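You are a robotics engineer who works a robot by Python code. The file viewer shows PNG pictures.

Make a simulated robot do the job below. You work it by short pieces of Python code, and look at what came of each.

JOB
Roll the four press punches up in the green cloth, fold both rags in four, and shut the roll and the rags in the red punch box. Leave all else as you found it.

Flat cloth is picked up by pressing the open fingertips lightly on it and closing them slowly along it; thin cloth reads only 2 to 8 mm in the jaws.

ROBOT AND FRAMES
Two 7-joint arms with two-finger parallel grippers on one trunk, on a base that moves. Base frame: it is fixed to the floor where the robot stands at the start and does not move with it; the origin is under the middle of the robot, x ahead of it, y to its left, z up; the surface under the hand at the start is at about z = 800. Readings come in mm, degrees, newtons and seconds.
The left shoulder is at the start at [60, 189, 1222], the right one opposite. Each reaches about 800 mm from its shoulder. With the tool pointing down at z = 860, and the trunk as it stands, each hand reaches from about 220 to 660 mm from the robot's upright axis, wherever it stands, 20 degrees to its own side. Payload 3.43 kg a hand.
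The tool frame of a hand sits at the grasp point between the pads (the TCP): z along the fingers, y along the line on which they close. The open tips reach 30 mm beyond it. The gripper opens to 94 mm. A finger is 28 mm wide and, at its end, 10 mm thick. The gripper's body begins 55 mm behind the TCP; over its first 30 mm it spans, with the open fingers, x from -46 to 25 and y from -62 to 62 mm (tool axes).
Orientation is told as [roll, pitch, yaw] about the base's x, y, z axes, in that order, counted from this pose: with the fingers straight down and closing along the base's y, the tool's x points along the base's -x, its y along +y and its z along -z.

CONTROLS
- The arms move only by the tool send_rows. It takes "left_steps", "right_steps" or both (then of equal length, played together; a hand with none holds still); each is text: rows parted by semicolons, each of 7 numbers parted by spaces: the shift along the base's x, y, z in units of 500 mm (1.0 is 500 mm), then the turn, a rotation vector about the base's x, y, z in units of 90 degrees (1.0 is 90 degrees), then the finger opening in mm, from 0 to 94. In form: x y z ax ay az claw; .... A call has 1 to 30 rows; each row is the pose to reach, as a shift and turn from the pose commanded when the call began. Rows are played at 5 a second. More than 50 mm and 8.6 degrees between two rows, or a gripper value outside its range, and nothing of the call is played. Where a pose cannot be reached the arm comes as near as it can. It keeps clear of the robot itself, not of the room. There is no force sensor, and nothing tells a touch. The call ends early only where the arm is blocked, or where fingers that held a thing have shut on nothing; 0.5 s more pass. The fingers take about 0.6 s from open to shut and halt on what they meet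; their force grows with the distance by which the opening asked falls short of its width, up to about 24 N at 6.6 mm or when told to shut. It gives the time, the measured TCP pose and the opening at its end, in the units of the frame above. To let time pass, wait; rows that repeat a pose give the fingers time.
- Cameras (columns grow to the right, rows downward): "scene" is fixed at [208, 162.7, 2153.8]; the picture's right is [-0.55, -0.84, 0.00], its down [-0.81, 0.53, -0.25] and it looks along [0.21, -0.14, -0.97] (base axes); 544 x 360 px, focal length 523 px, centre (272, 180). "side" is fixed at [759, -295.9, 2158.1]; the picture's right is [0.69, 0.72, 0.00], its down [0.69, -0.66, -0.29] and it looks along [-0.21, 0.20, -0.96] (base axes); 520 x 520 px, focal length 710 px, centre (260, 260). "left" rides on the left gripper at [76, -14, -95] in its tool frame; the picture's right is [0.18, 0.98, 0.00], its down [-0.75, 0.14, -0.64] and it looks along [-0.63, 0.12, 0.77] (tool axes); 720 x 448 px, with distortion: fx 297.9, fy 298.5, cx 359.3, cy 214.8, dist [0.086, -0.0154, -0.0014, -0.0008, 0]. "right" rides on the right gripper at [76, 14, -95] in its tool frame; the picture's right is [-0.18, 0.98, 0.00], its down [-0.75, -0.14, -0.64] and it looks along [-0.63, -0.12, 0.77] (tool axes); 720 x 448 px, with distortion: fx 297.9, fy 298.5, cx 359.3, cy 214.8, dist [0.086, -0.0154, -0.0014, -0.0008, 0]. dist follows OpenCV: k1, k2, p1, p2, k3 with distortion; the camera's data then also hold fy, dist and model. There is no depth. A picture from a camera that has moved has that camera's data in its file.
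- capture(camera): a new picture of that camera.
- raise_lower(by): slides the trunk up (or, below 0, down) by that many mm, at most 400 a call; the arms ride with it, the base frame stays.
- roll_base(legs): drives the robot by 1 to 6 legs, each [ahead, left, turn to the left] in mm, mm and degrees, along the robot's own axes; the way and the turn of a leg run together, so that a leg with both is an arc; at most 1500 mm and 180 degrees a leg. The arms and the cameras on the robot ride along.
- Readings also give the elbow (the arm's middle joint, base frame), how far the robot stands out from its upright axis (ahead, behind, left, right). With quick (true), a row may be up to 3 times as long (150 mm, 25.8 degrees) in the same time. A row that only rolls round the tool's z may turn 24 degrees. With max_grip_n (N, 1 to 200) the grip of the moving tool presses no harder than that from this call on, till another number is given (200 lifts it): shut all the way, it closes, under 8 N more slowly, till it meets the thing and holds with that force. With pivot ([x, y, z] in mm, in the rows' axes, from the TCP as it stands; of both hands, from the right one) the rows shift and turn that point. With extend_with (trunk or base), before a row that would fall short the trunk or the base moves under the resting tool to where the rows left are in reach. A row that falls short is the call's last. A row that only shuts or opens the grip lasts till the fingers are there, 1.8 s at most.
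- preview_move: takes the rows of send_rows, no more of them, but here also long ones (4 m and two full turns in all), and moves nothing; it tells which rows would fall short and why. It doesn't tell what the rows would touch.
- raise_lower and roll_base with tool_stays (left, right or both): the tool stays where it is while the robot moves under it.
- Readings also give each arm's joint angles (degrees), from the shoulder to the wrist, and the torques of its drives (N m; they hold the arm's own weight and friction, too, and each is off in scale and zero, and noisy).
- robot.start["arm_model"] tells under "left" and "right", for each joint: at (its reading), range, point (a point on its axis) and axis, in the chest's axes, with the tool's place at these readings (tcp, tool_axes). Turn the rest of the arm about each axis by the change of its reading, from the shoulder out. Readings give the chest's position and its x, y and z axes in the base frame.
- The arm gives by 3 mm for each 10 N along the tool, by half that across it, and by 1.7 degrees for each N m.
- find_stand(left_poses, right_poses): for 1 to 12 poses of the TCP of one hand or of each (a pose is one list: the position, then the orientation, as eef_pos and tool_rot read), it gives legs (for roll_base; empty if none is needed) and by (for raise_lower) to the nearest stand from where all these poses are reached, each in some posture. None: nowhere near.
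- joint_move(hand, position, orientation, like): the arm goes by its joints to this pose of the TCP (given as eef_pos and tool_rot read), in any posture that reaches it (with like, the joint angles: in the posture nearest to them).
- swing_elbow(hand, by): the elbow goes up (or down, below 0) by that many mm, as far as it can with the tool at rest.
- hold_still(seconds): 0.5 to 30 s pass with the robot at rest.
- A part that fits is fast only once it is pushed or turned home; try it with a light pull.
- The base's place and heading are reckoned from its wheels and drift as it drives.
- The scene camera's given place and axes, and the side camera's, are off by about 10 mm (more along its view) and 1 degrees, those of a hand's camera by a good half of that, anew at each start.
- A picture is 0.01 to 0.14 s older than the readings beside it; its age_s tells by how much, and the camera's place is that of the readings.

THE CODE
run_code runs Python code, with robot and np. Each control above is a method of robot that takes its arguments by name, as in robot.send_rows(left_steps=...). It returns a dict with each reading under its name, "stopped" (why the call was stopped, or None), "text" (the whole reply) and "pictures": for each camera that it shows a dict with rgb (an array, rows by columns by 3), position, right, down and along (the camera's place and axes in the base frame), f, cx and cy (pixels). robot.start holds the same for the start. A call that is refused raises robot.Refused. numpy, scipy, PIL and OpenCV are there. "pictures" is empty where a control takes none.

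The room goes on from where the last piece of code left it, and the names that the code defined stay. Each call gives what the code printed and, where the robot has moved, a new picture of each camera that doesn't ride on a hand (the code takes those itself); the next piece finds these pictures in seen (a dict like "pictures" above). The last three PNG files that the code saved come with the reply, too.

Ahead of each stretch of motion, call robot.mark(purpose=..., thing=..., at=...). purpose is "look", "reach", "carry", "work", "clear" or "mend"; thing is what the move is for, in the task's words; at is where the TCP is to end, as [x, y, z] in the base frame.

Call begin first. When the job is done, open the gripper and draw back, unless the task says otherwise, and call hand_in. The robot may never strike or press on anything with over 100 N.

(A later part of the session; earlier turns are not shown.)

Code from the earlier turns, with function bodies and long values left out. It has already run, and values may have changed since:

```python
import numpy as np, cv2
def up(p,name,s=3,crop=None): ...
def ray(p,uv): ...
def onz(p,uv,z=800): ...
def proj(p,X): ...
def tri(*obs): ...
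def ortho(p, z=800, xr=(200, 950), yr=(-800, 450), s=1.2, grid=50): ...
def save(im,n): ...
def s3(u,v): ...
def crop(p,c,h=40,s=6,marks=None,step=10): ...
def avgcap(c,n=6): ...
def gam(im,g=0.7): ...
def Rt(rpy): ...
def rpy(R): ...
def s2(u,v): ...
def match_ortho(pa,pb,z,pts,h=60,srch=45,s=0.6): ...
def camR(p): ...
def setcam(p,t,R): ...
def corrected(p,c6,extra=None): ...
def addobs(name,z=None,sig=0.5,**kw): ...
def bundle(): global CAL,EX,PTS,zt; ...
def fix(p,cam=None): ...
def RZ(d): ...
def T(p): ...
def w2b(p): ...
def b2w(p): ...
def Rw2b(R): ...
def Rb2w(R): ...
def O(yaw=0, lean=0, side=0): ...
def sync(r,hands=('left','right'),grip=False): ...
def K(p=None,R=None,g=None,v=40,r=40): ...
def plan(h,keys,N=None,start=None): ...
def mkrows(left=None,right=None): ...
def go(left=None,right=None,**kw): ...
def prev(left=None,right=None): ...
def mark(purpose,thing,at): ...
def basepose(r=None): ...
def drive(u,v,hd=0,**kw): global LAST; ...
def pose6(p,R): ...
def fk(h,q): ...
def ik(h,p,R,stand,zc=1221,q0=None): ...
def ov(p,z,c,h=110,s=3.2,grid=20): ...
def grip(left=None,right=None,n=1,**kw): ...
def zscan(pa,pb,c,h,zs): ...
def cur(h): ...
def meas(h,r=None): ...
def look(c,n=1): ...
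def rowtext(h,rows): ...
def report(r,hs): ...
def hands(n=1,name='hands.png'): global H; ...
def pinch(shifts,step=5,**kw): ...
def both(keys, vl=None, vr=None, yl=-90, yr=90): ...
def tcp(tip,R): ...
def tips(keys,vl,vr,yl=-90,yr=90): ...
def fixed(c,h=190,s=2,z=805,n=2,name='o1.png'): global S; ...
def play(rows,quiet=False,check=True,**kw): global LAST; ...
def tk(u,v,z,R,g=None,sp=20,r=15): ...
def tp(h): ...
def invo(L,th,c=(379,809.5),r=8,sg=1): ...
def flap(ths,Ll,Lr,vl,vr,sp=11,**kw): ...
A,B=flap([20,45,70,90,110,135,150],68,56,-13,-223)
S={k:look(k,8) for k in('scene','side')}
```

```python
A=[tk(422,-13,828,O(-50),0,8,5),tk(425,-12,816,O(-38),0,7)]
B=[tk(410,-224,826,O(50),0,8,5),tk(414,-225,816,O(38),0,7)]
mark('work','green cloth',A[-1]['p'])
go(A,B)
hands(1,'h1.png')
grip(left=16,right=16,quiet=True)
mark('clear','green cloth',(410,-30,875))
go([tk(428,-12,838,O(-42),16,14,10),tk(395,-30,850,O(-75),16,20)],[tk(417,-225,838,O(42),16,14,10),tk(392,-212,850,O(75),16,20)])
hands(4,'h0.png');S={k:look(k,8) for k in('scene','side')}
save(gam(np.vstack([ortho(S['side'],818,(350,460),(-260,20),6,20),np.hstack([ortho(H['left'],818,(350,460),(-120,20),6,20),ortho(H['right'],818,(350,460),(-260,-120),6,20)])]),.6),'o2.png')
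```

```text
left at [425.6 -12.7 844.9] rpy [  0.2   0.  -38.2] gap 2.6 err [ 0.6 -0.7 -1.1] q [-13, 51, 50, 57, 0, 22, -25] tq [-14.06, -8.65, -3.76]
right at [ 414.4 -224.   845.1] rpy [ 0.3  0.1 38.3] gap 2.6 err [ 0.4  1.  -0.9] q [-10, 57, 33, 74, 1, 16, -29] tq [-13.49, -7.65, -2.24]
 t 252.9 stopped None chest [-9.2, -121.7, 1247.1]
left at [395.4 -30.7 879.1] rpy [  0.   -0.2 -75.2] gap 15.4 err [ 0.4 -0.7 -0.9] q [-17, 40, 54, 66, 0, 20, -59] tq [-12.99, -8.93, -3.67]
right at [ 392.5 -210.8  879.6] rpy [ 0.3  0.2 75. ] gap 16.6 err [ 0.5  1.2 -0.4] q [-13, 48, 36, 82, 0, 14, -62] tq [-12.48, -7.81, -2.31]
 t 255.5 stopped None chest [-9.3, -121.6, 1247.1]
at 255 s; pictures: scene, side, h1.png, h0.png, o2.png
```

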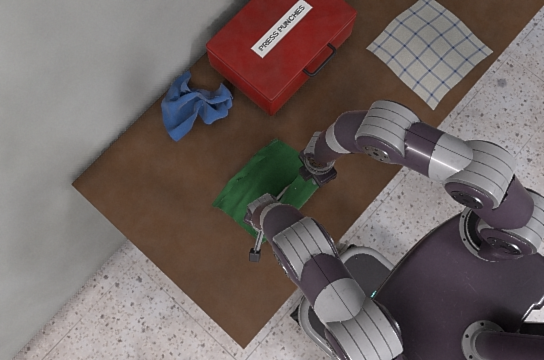

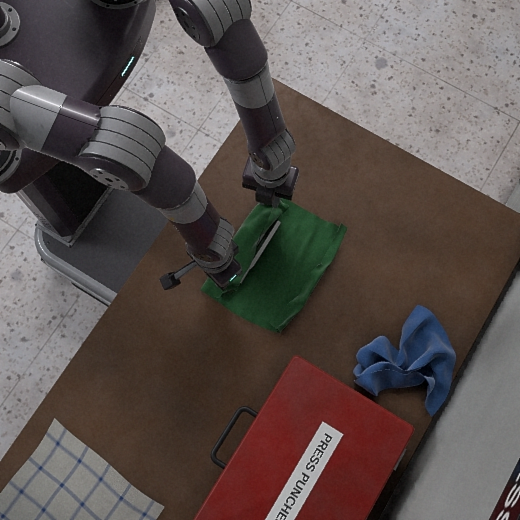

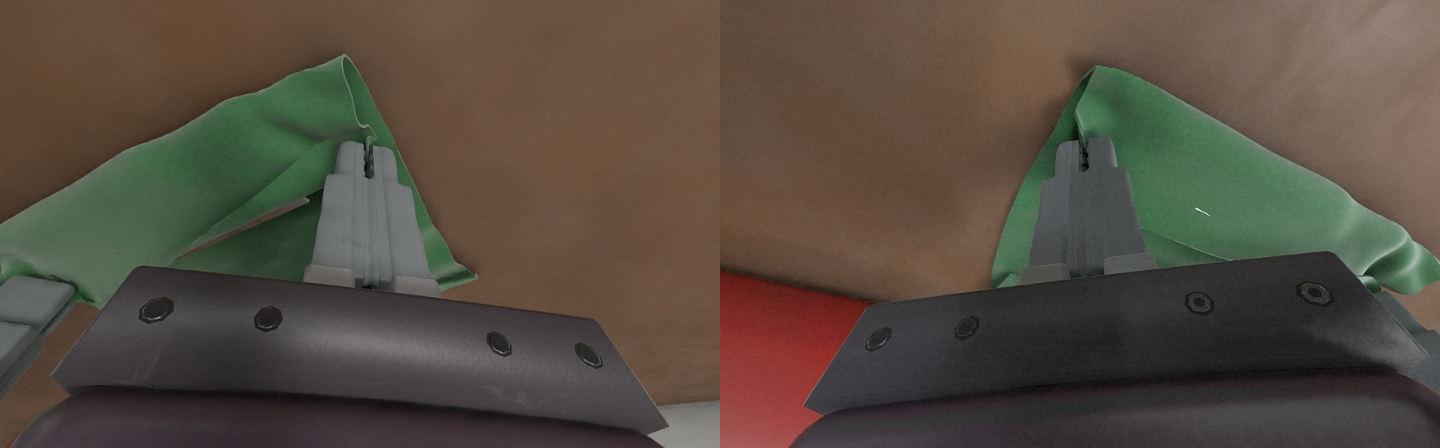

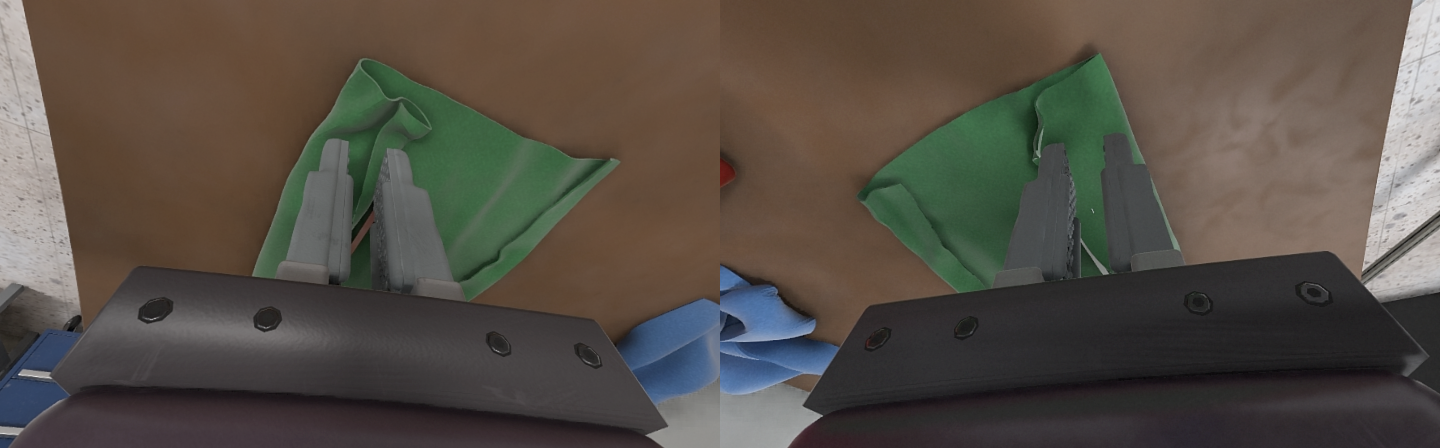

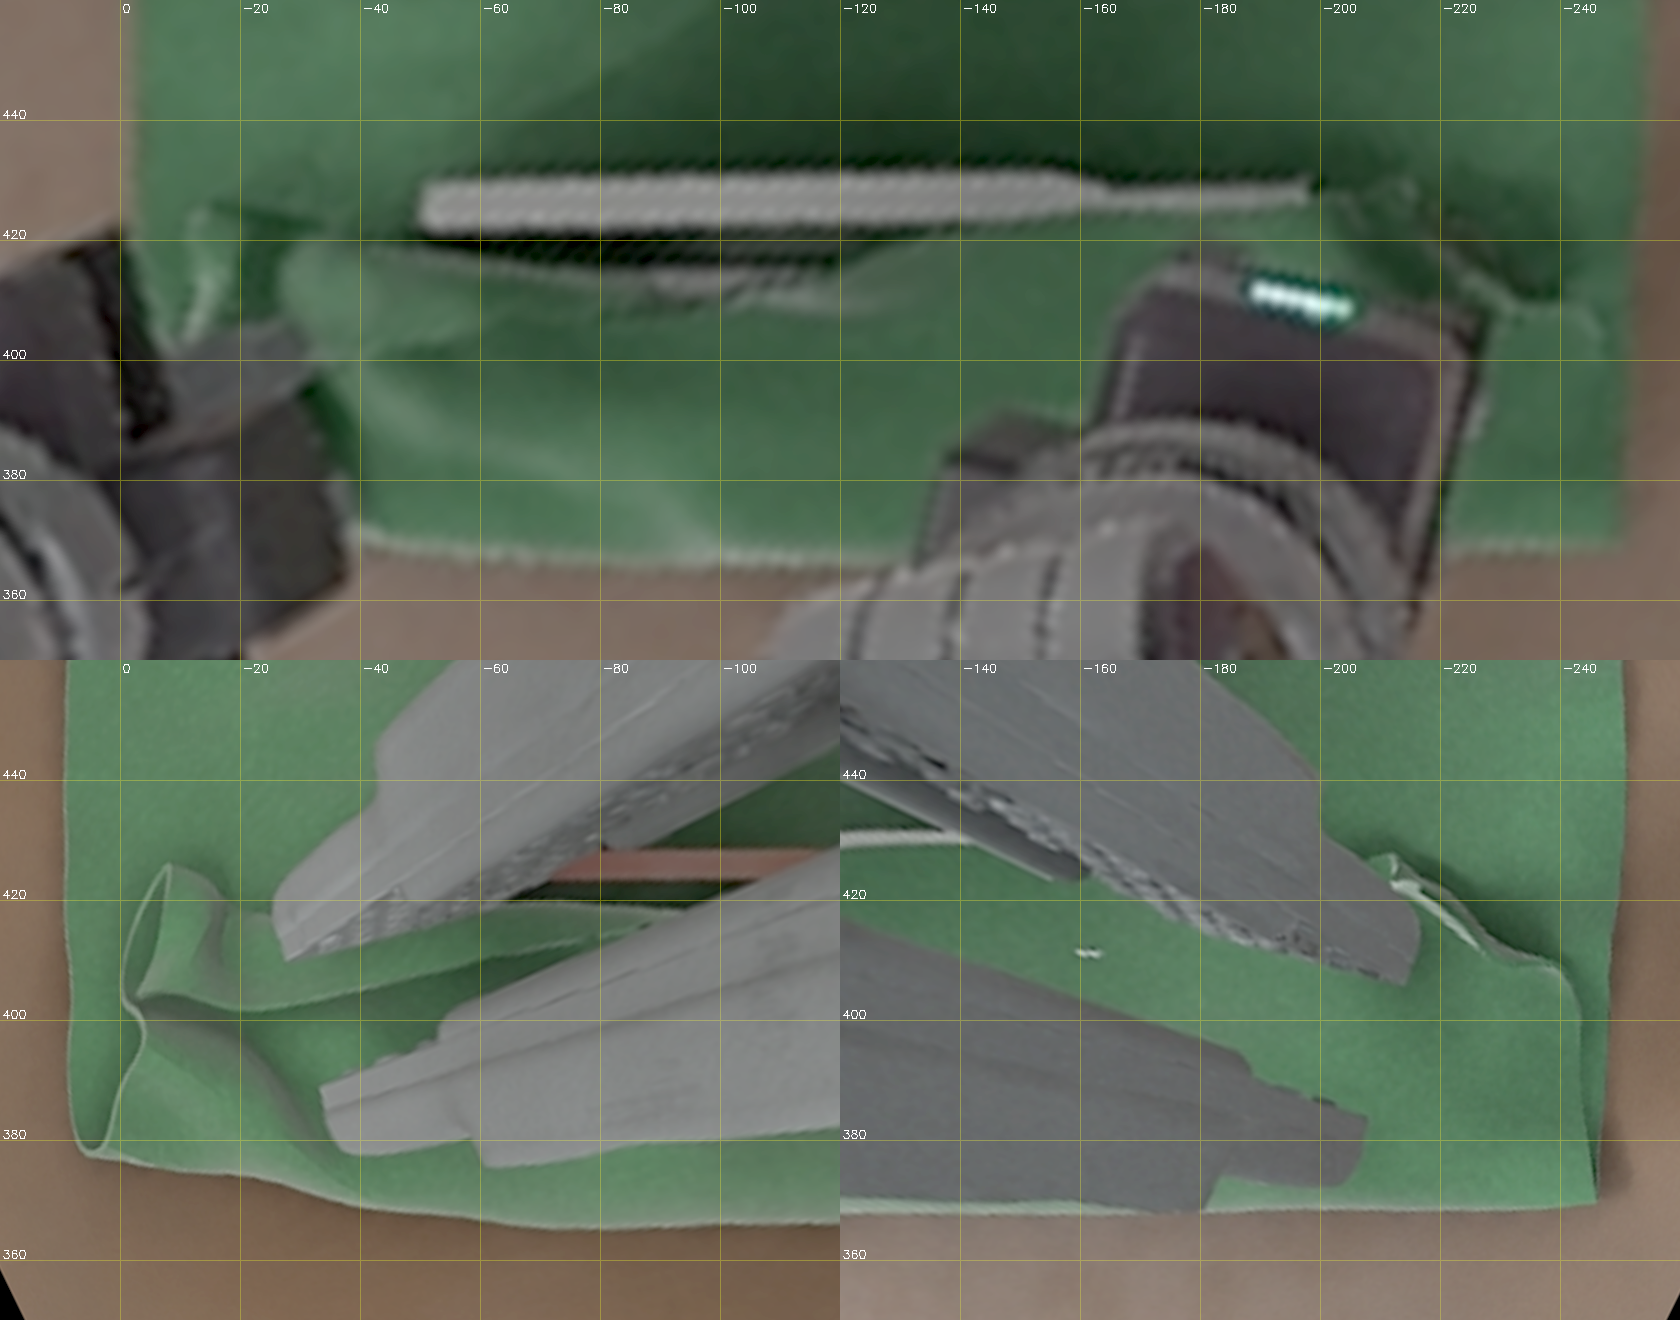

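```python
mark('work','green cloth',(438,-58,848))
go([tk(386,-58,834,O(-90),0,16,6),tk(386,-58,818.3,O(-90),0,8,2),tk(438,-58,818,O(-90),0,10,0)],[tk(440,-218,856,O(85),30,30,20),tk(530,-226,836,O(90),44,25)])
hands(2,'h1.png')
mark('reach','green cloth',(535,-10,866))
go([tk(446,-52,838,O(-90),0,16,12),tk(535,-12,836,O(-90),40,30)])
hands(4,'h0.png');S={k:look(k,8) for k in('scene','side')}
save(gam(np.vstack([ortho(S['side'],818,(350,460),(-260,20),6,20),np.hstack([ortho(H['left'],805,(480,590),(-110,30),6,10),ortho(H['right'],805,(480,590),(-270,-130),6,10)])]),.6),'o2.png')
```

```text
left at [438.6 -58.4 847. ] rpy [ -0.2   0.  -90. ] gap 0.0 err [ 0.6 -0.4 -1. ] q [-18, 55, 45, 53, 0, 27, -72] tq [-14.15, -9.33, -3.79]
right at [ 530.7 -225.7  864.8] rpy [ 0.3  0.3 90. ] gap 42.6 err [ 0.7  0.3 -1.2] q [-8, 75, 16, 49, 0, 40, -82] tq [-16.74, -9.17, -4.09]
 t 258.1 stopped None chest [-8.6, -121.6, 1247.0]
left at [535.6 -11.8 864.7] rpy [  0.1  -0.1 -90.3] gap 40.0 err [ 0.6  0.2 -1.3] q [-10, 71, 28, 37, 0, 44, -80] tq [-17.92, -10.02, -4.95]
 t 259.8 stopped None chest [-8.2, -121.3, 1247.0]
at 260 s; pictures: scene, side, h1.png, h0.png, o2.png
```

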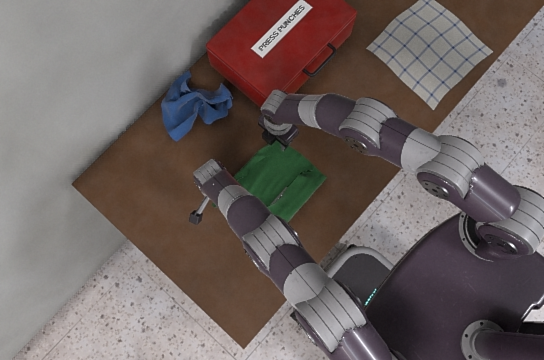

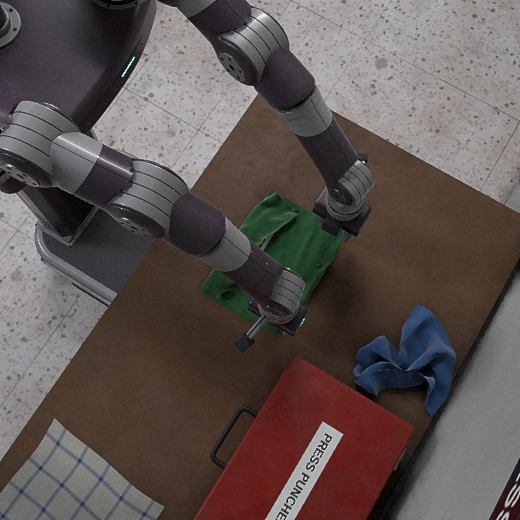

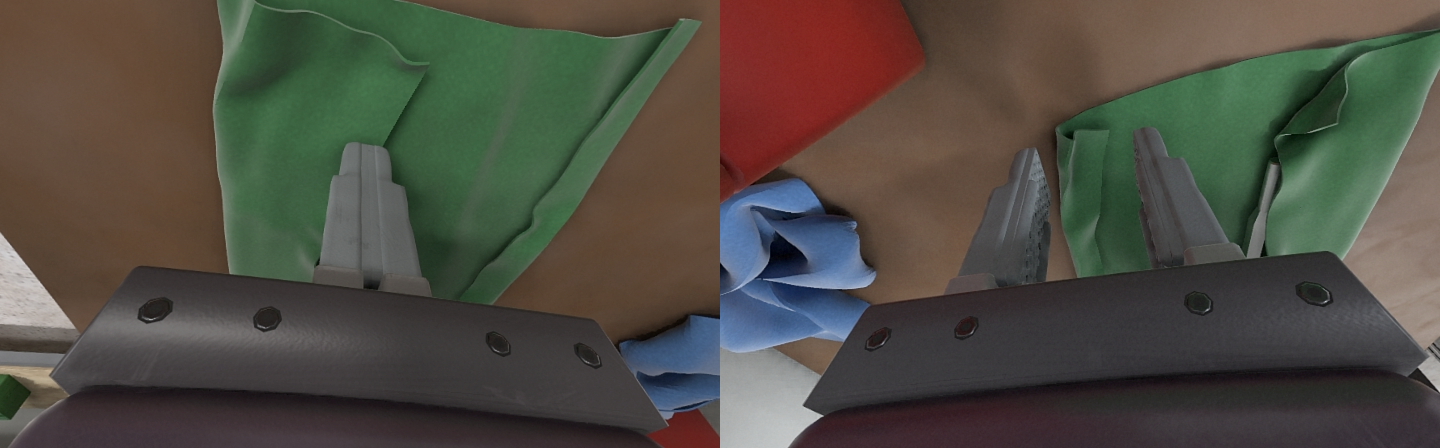

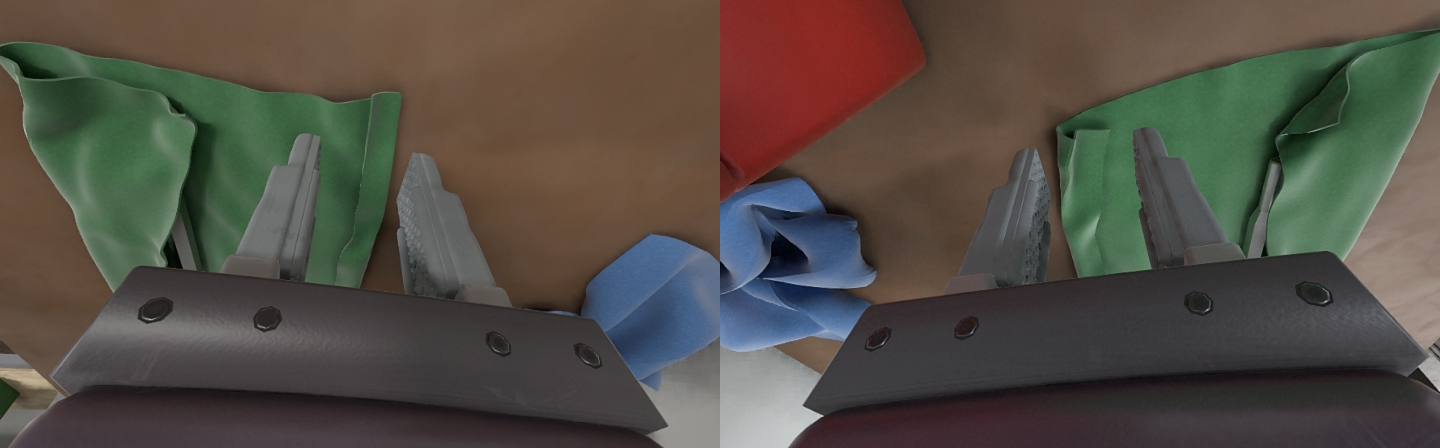

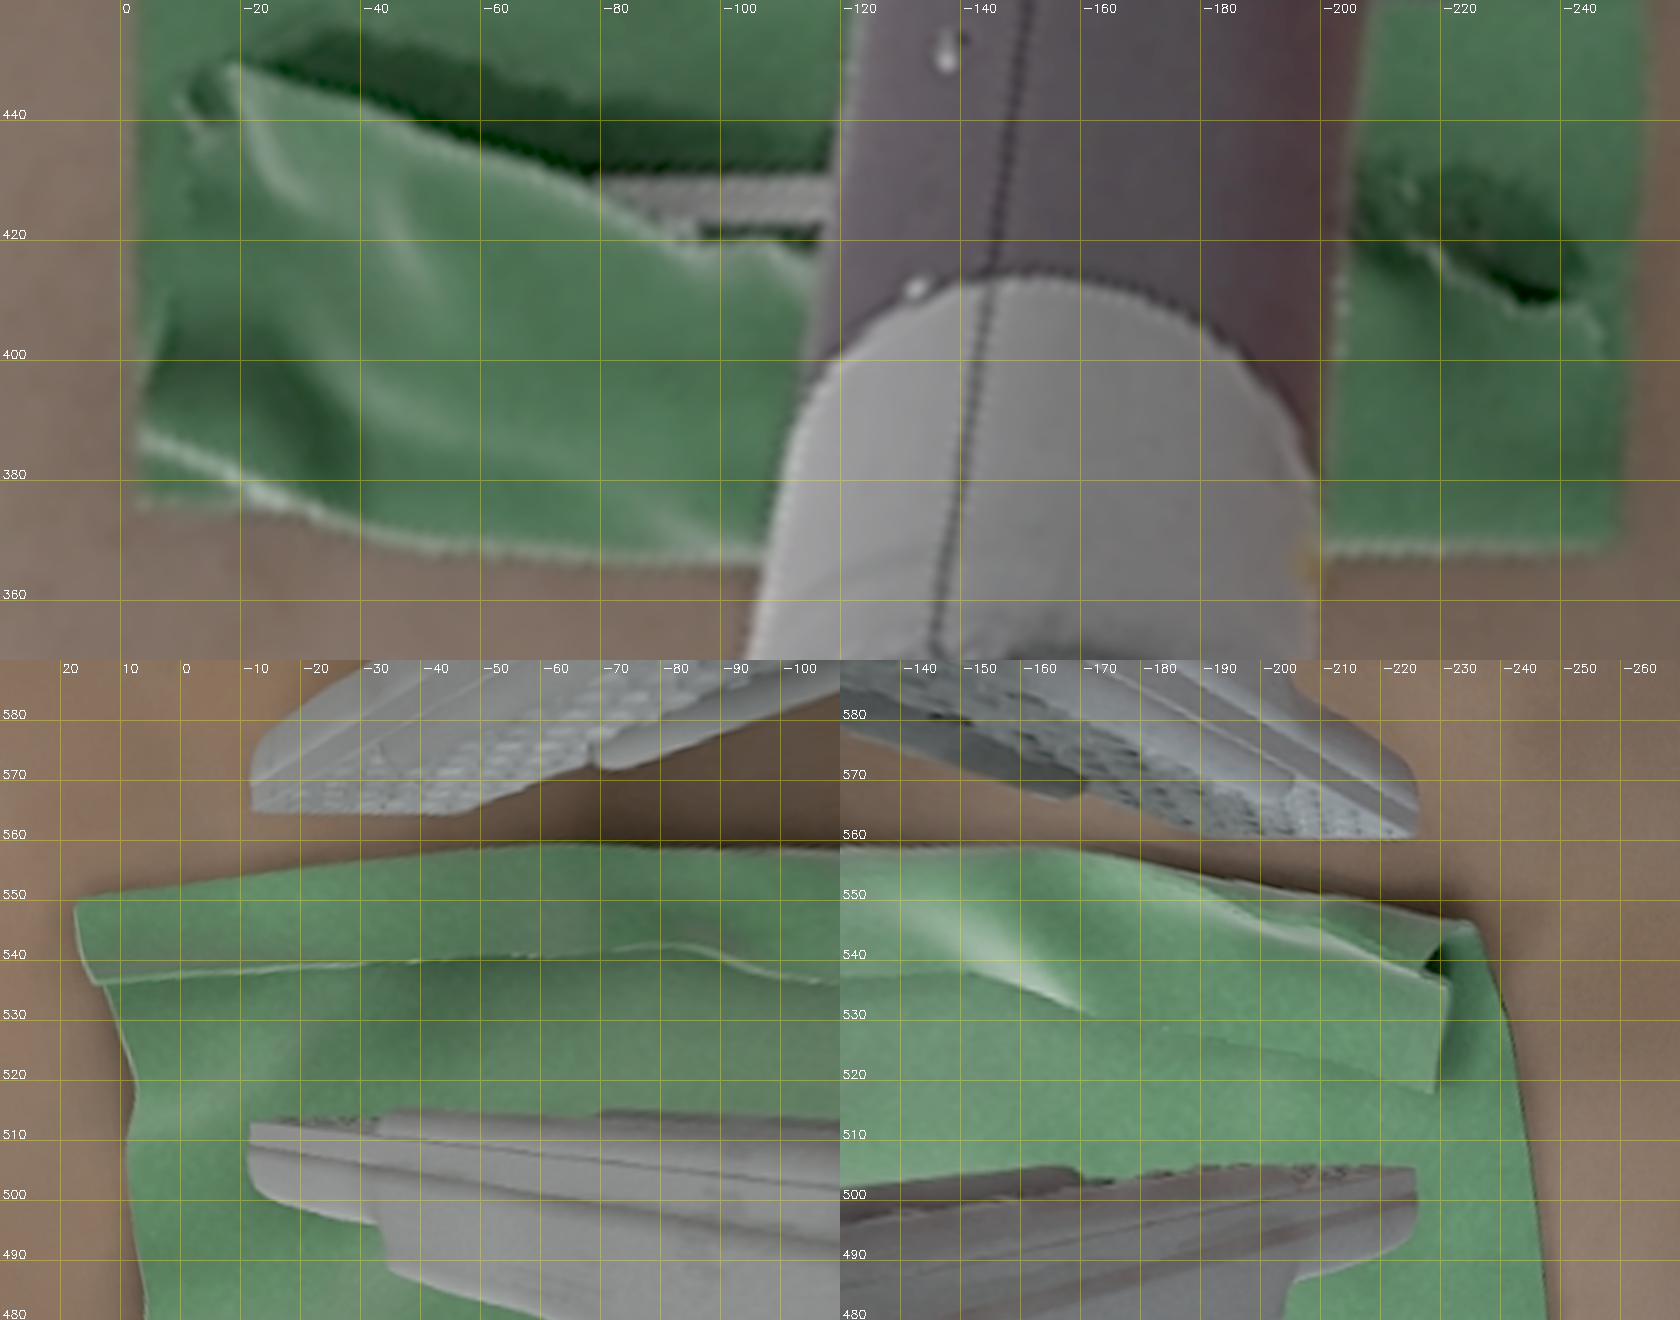

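```python
mark('reach','green cloth',(540,0,833))
go([K((540,-1,848),O(-83),28,v=12,r=4),K((540,-1,833.2),v=7)],[K((531,-215,848),O(80),38,v=12,r=4),K((531,-215,832.6),v=7)])
hands(1,'h1.png')
mark('work','green cloth',(553,0,833))
pinch({'left':(13,1.5,0),'right':(17.5,-3,0)},step=6)
hands(2,'h0.png')
save(np.hstack([gam(crop(H['left'],(350,160),(115,90),4),.7),gam(crop(H['right'],(380,160),(115,90),4),.7)]),'o1.png')
```

```text
left at [541.3  -0.9 832. ] rpy [ -0.1   0.  -83.1] gap 27.2 err [ 1.3  0.1 -1.2] q [-9, 81, 23, 31, 0, 45, -74] tq [-17.36, -9.18, -4.45]
right at [ 532.2 -214.6  831.6] rpy [ 0.1 -0.  80.2] gap 39.4 err [ 1.2  0.4 -1. ] q [-9, 82, 14, 43, 0, 40, -72] tq [-17.24, -8.89, -4.17]
 t 261.4 stopped None chest [-8.3, -121.2, 1247.0]
left at [554.6   0.4 834.2] rpy [  0.    0.1 -83. ] gap 2.2 err [ 1.6 -0.1  1. ] q [-8, 86, 15, 30, 0, 49, -74] tq [-15.03, -8.77, -4.72]
right at [ 548.6 -216.7  832.2] rpy [ 0.2  0.3 80.3] gap 8.0 err [ 0.1  1.3 -0.4] q [-8, 88, 9, 37, 0, 46, -72] tq [-16.61, -9.84, -5.1]
 t 263.2 stopped None chest [-9.5, -121.7, 1245.1]
at 263 s; pictures: scene, side, h1.png, h0.png, o1.png
```

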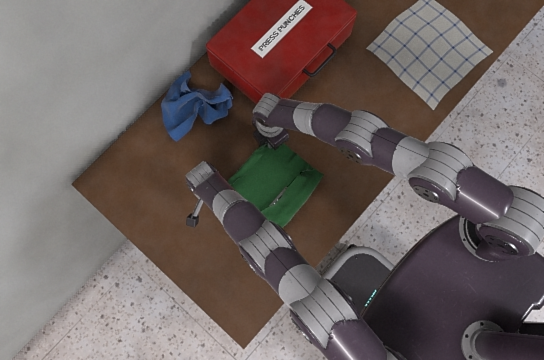

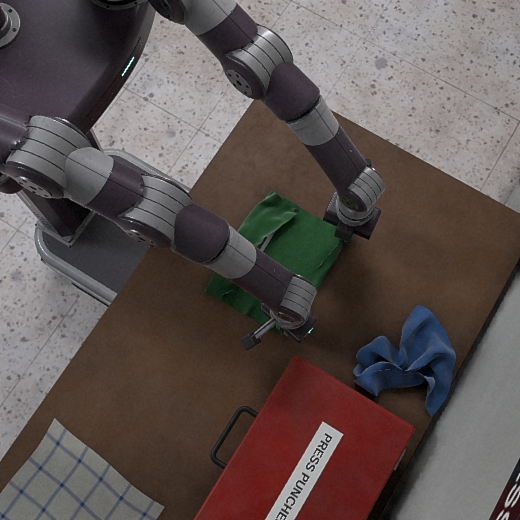

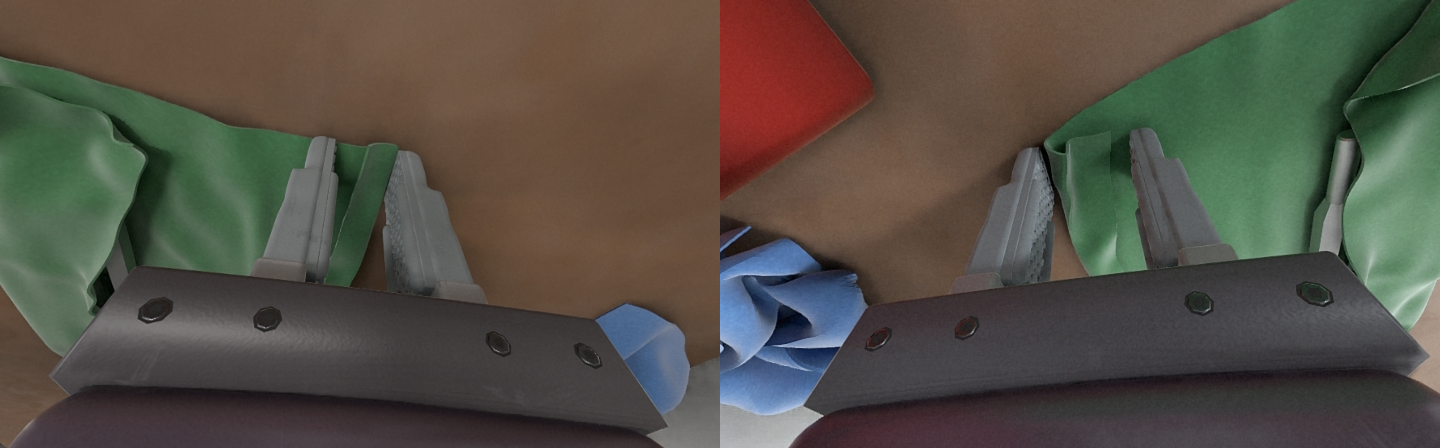

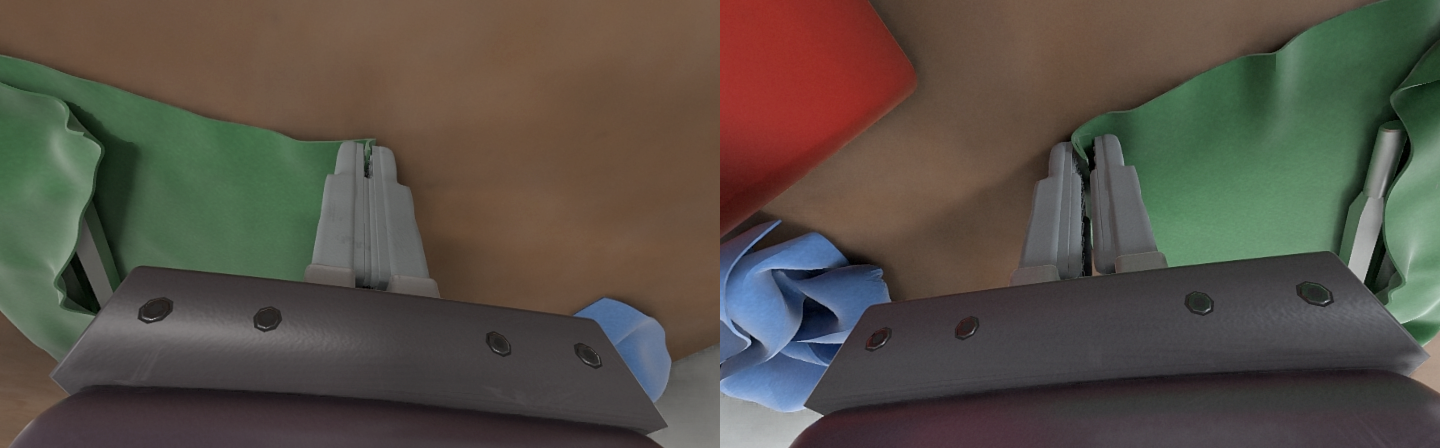

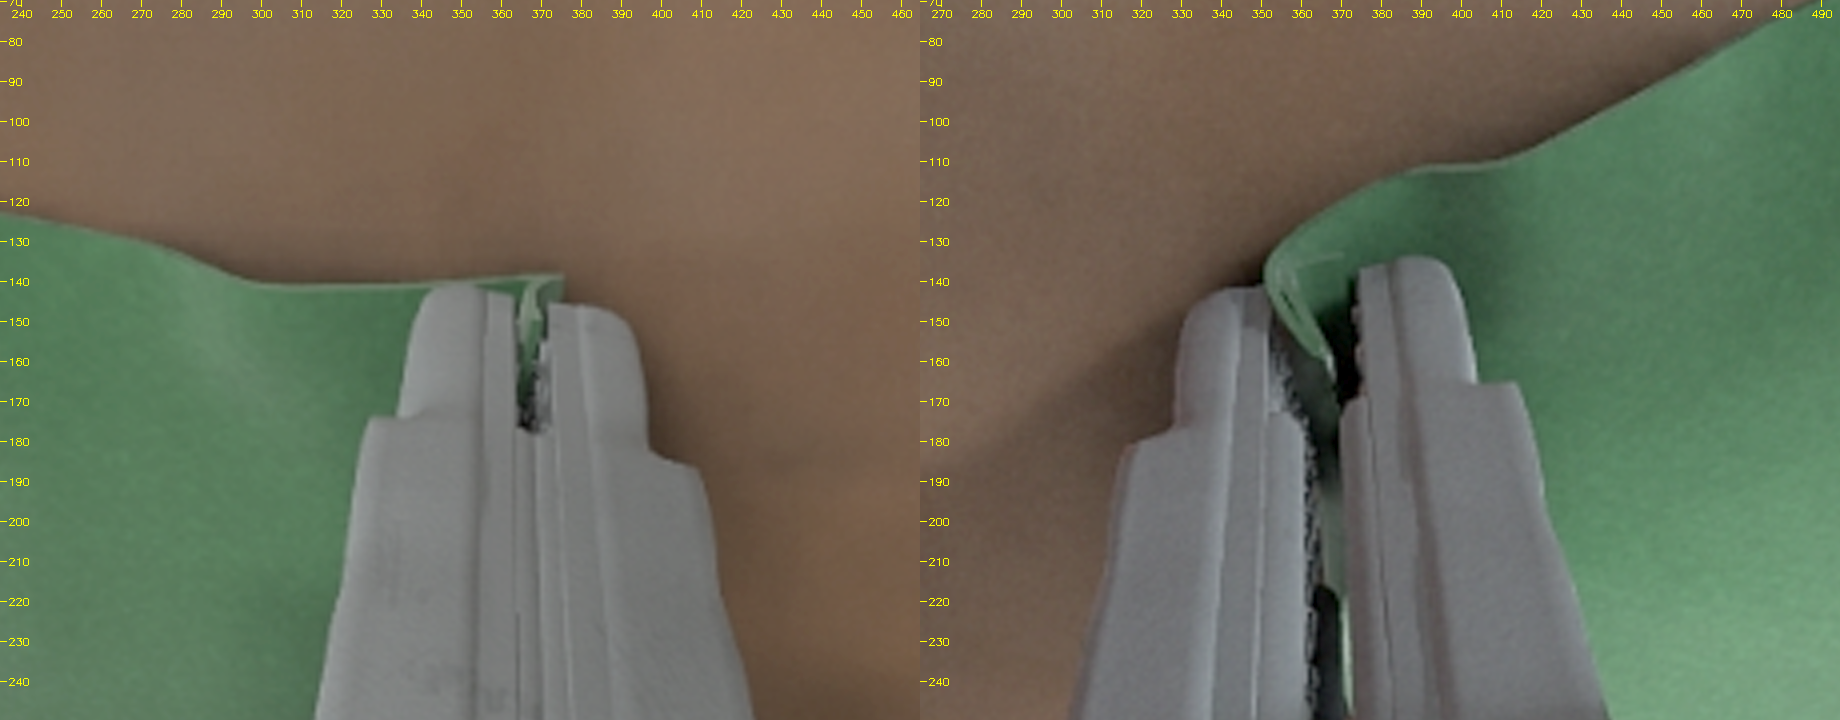

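```python
hands(4,'h0.png');fixed((460,-120),160,2.8,810,6)
save(gam(np.hstack([ortho(H['left'],809,(380,570),(-130,30),4.5,10),ortho(H['right'],809,(380,570),(-270,-110),4.5,10)]),.6),'o2.png')
r=robot.capture(camera='left');print(r.get('right_finger_gap'),r.get('left_finger_gap'))
```

```text
None None
at 263 s; pictures: h0.png, o1.png, o2.png
```

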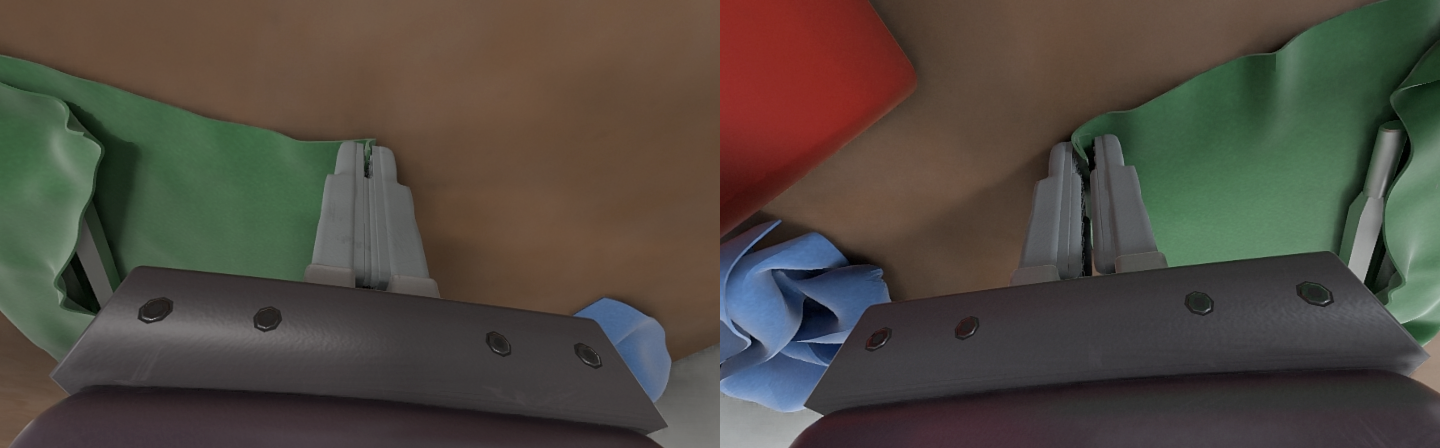

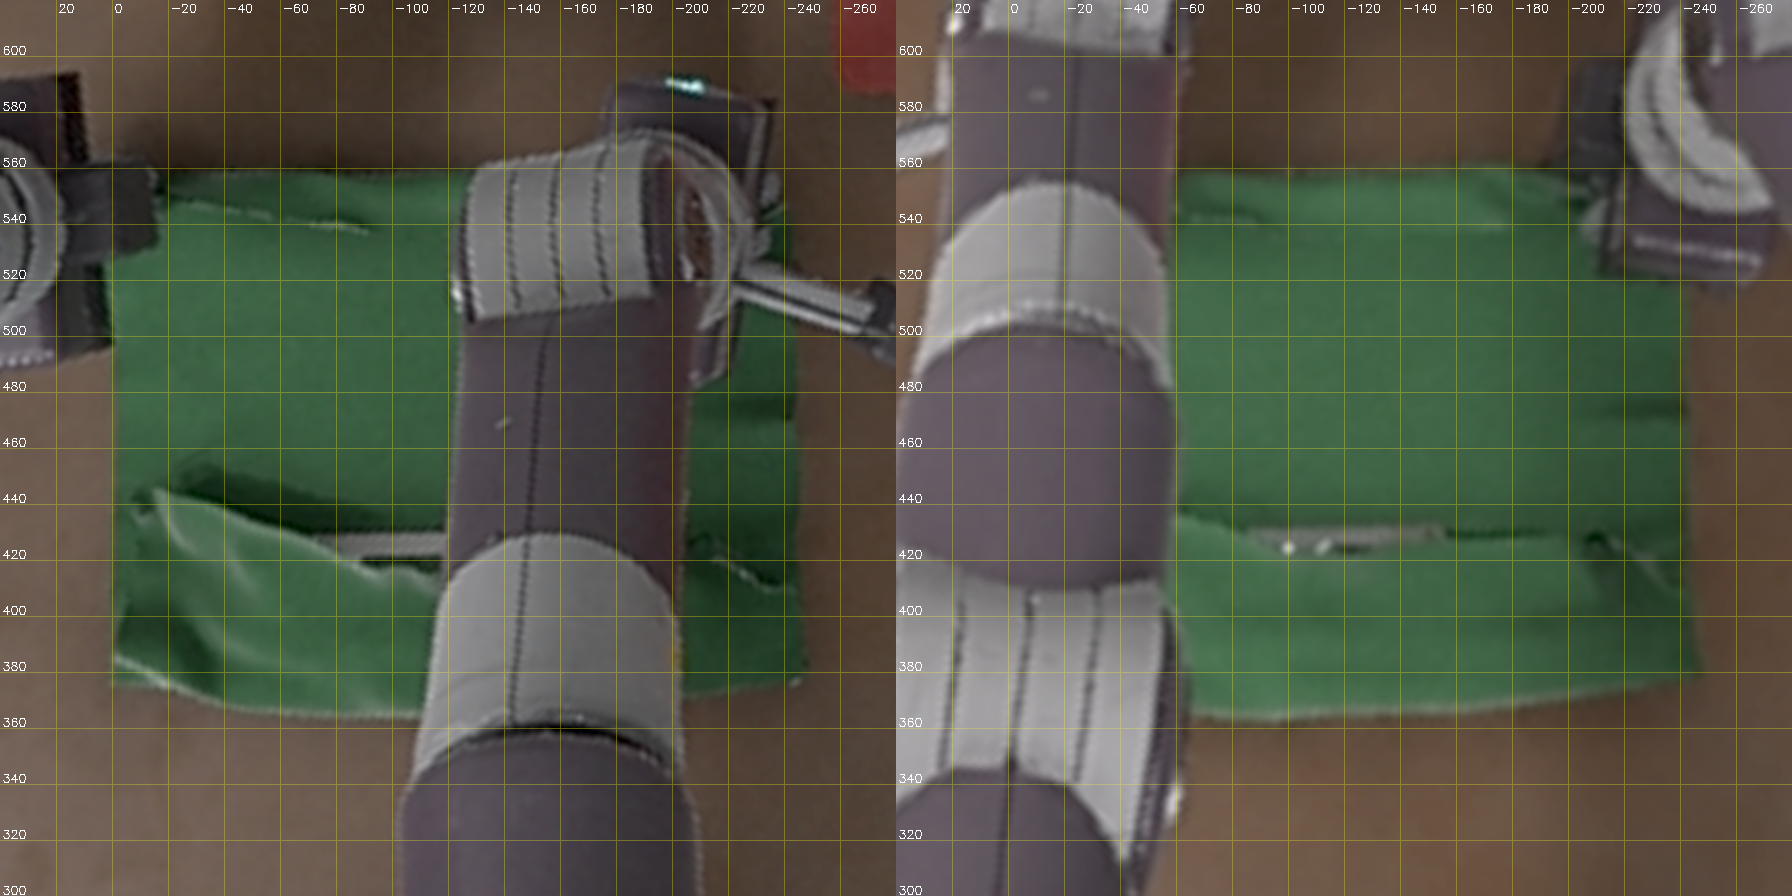

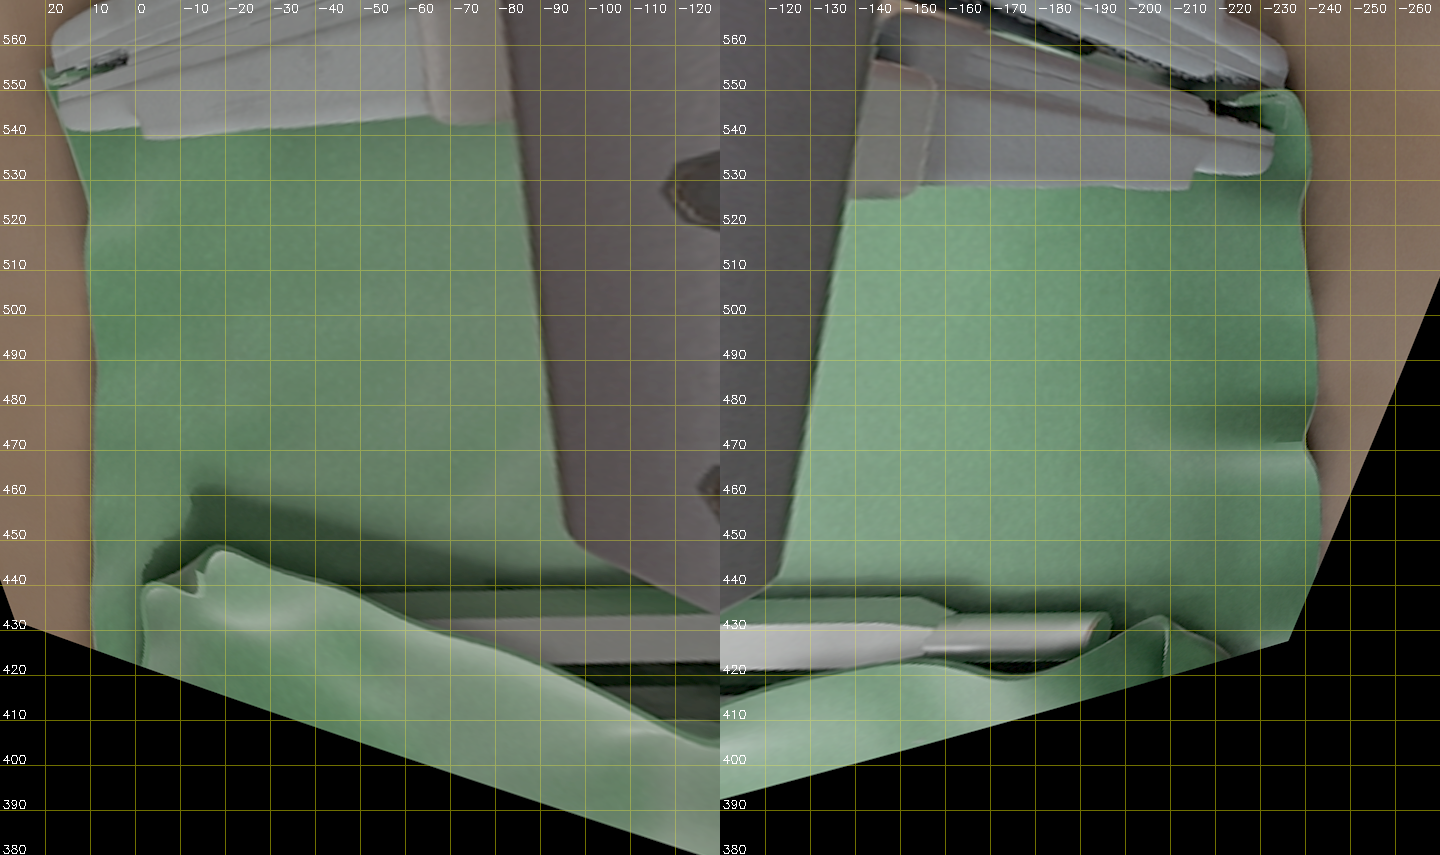

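```python
A=[];B=[]
for th,c in[(12,430),(35,429),(60,427),(80,425),(100,424)]:
    u,z=invo(553-c-1,th,(c,809.5),8.5,-1);A.append(tk(u,0,z,O(-83-7*min(1,th/60)),0,18,15))
    u,z=invo(549-c-1,th,(c,809.5),8.5,-1);B.append(tk(u,-218,z,O(80+10*min(1,th/60)),0,18,15))
mark('work','green cloth',A[-1]['p'])
print(A[-1]['p'],B[-1]['p'])
go(A,B)
hands(3,'h0.png');fixed((430,-120),160,2.8,810,4)
save(np.hstack([gam(crop(H['left'],(340,140),(115,125),3.6),.7),gam(crop(H['right'],(390,140),(115,125),3.6),.7)]),'o2.png')
```

```text
[412.7   0.  952.4] [ 413.4 -218.   948.5]
left at [413.    0.1 951.2] rpy [  0.    0.2 -90. ] gap 1.9 err [ 0.3  0.1 -1.2] q [-12, 31, 46, 77, 0, 26, -78] tq [-12.56, -9.6, -4.23]
right at [ 414.5 -217.7  947.5] rpy [ 0.3 -0.1 90.1] gap 8.0 err [ 1.   0.3 -1. ] q [-11, 39, 33, 86, 0, 23, -80] tq [-12.2, -8.65, -3.13]
 t 266.3 stopped None chest [-9.4, -121.5, 1245.1]
at 266 s; pictures: scene, side, h0.png, o1.png, o2.png
```

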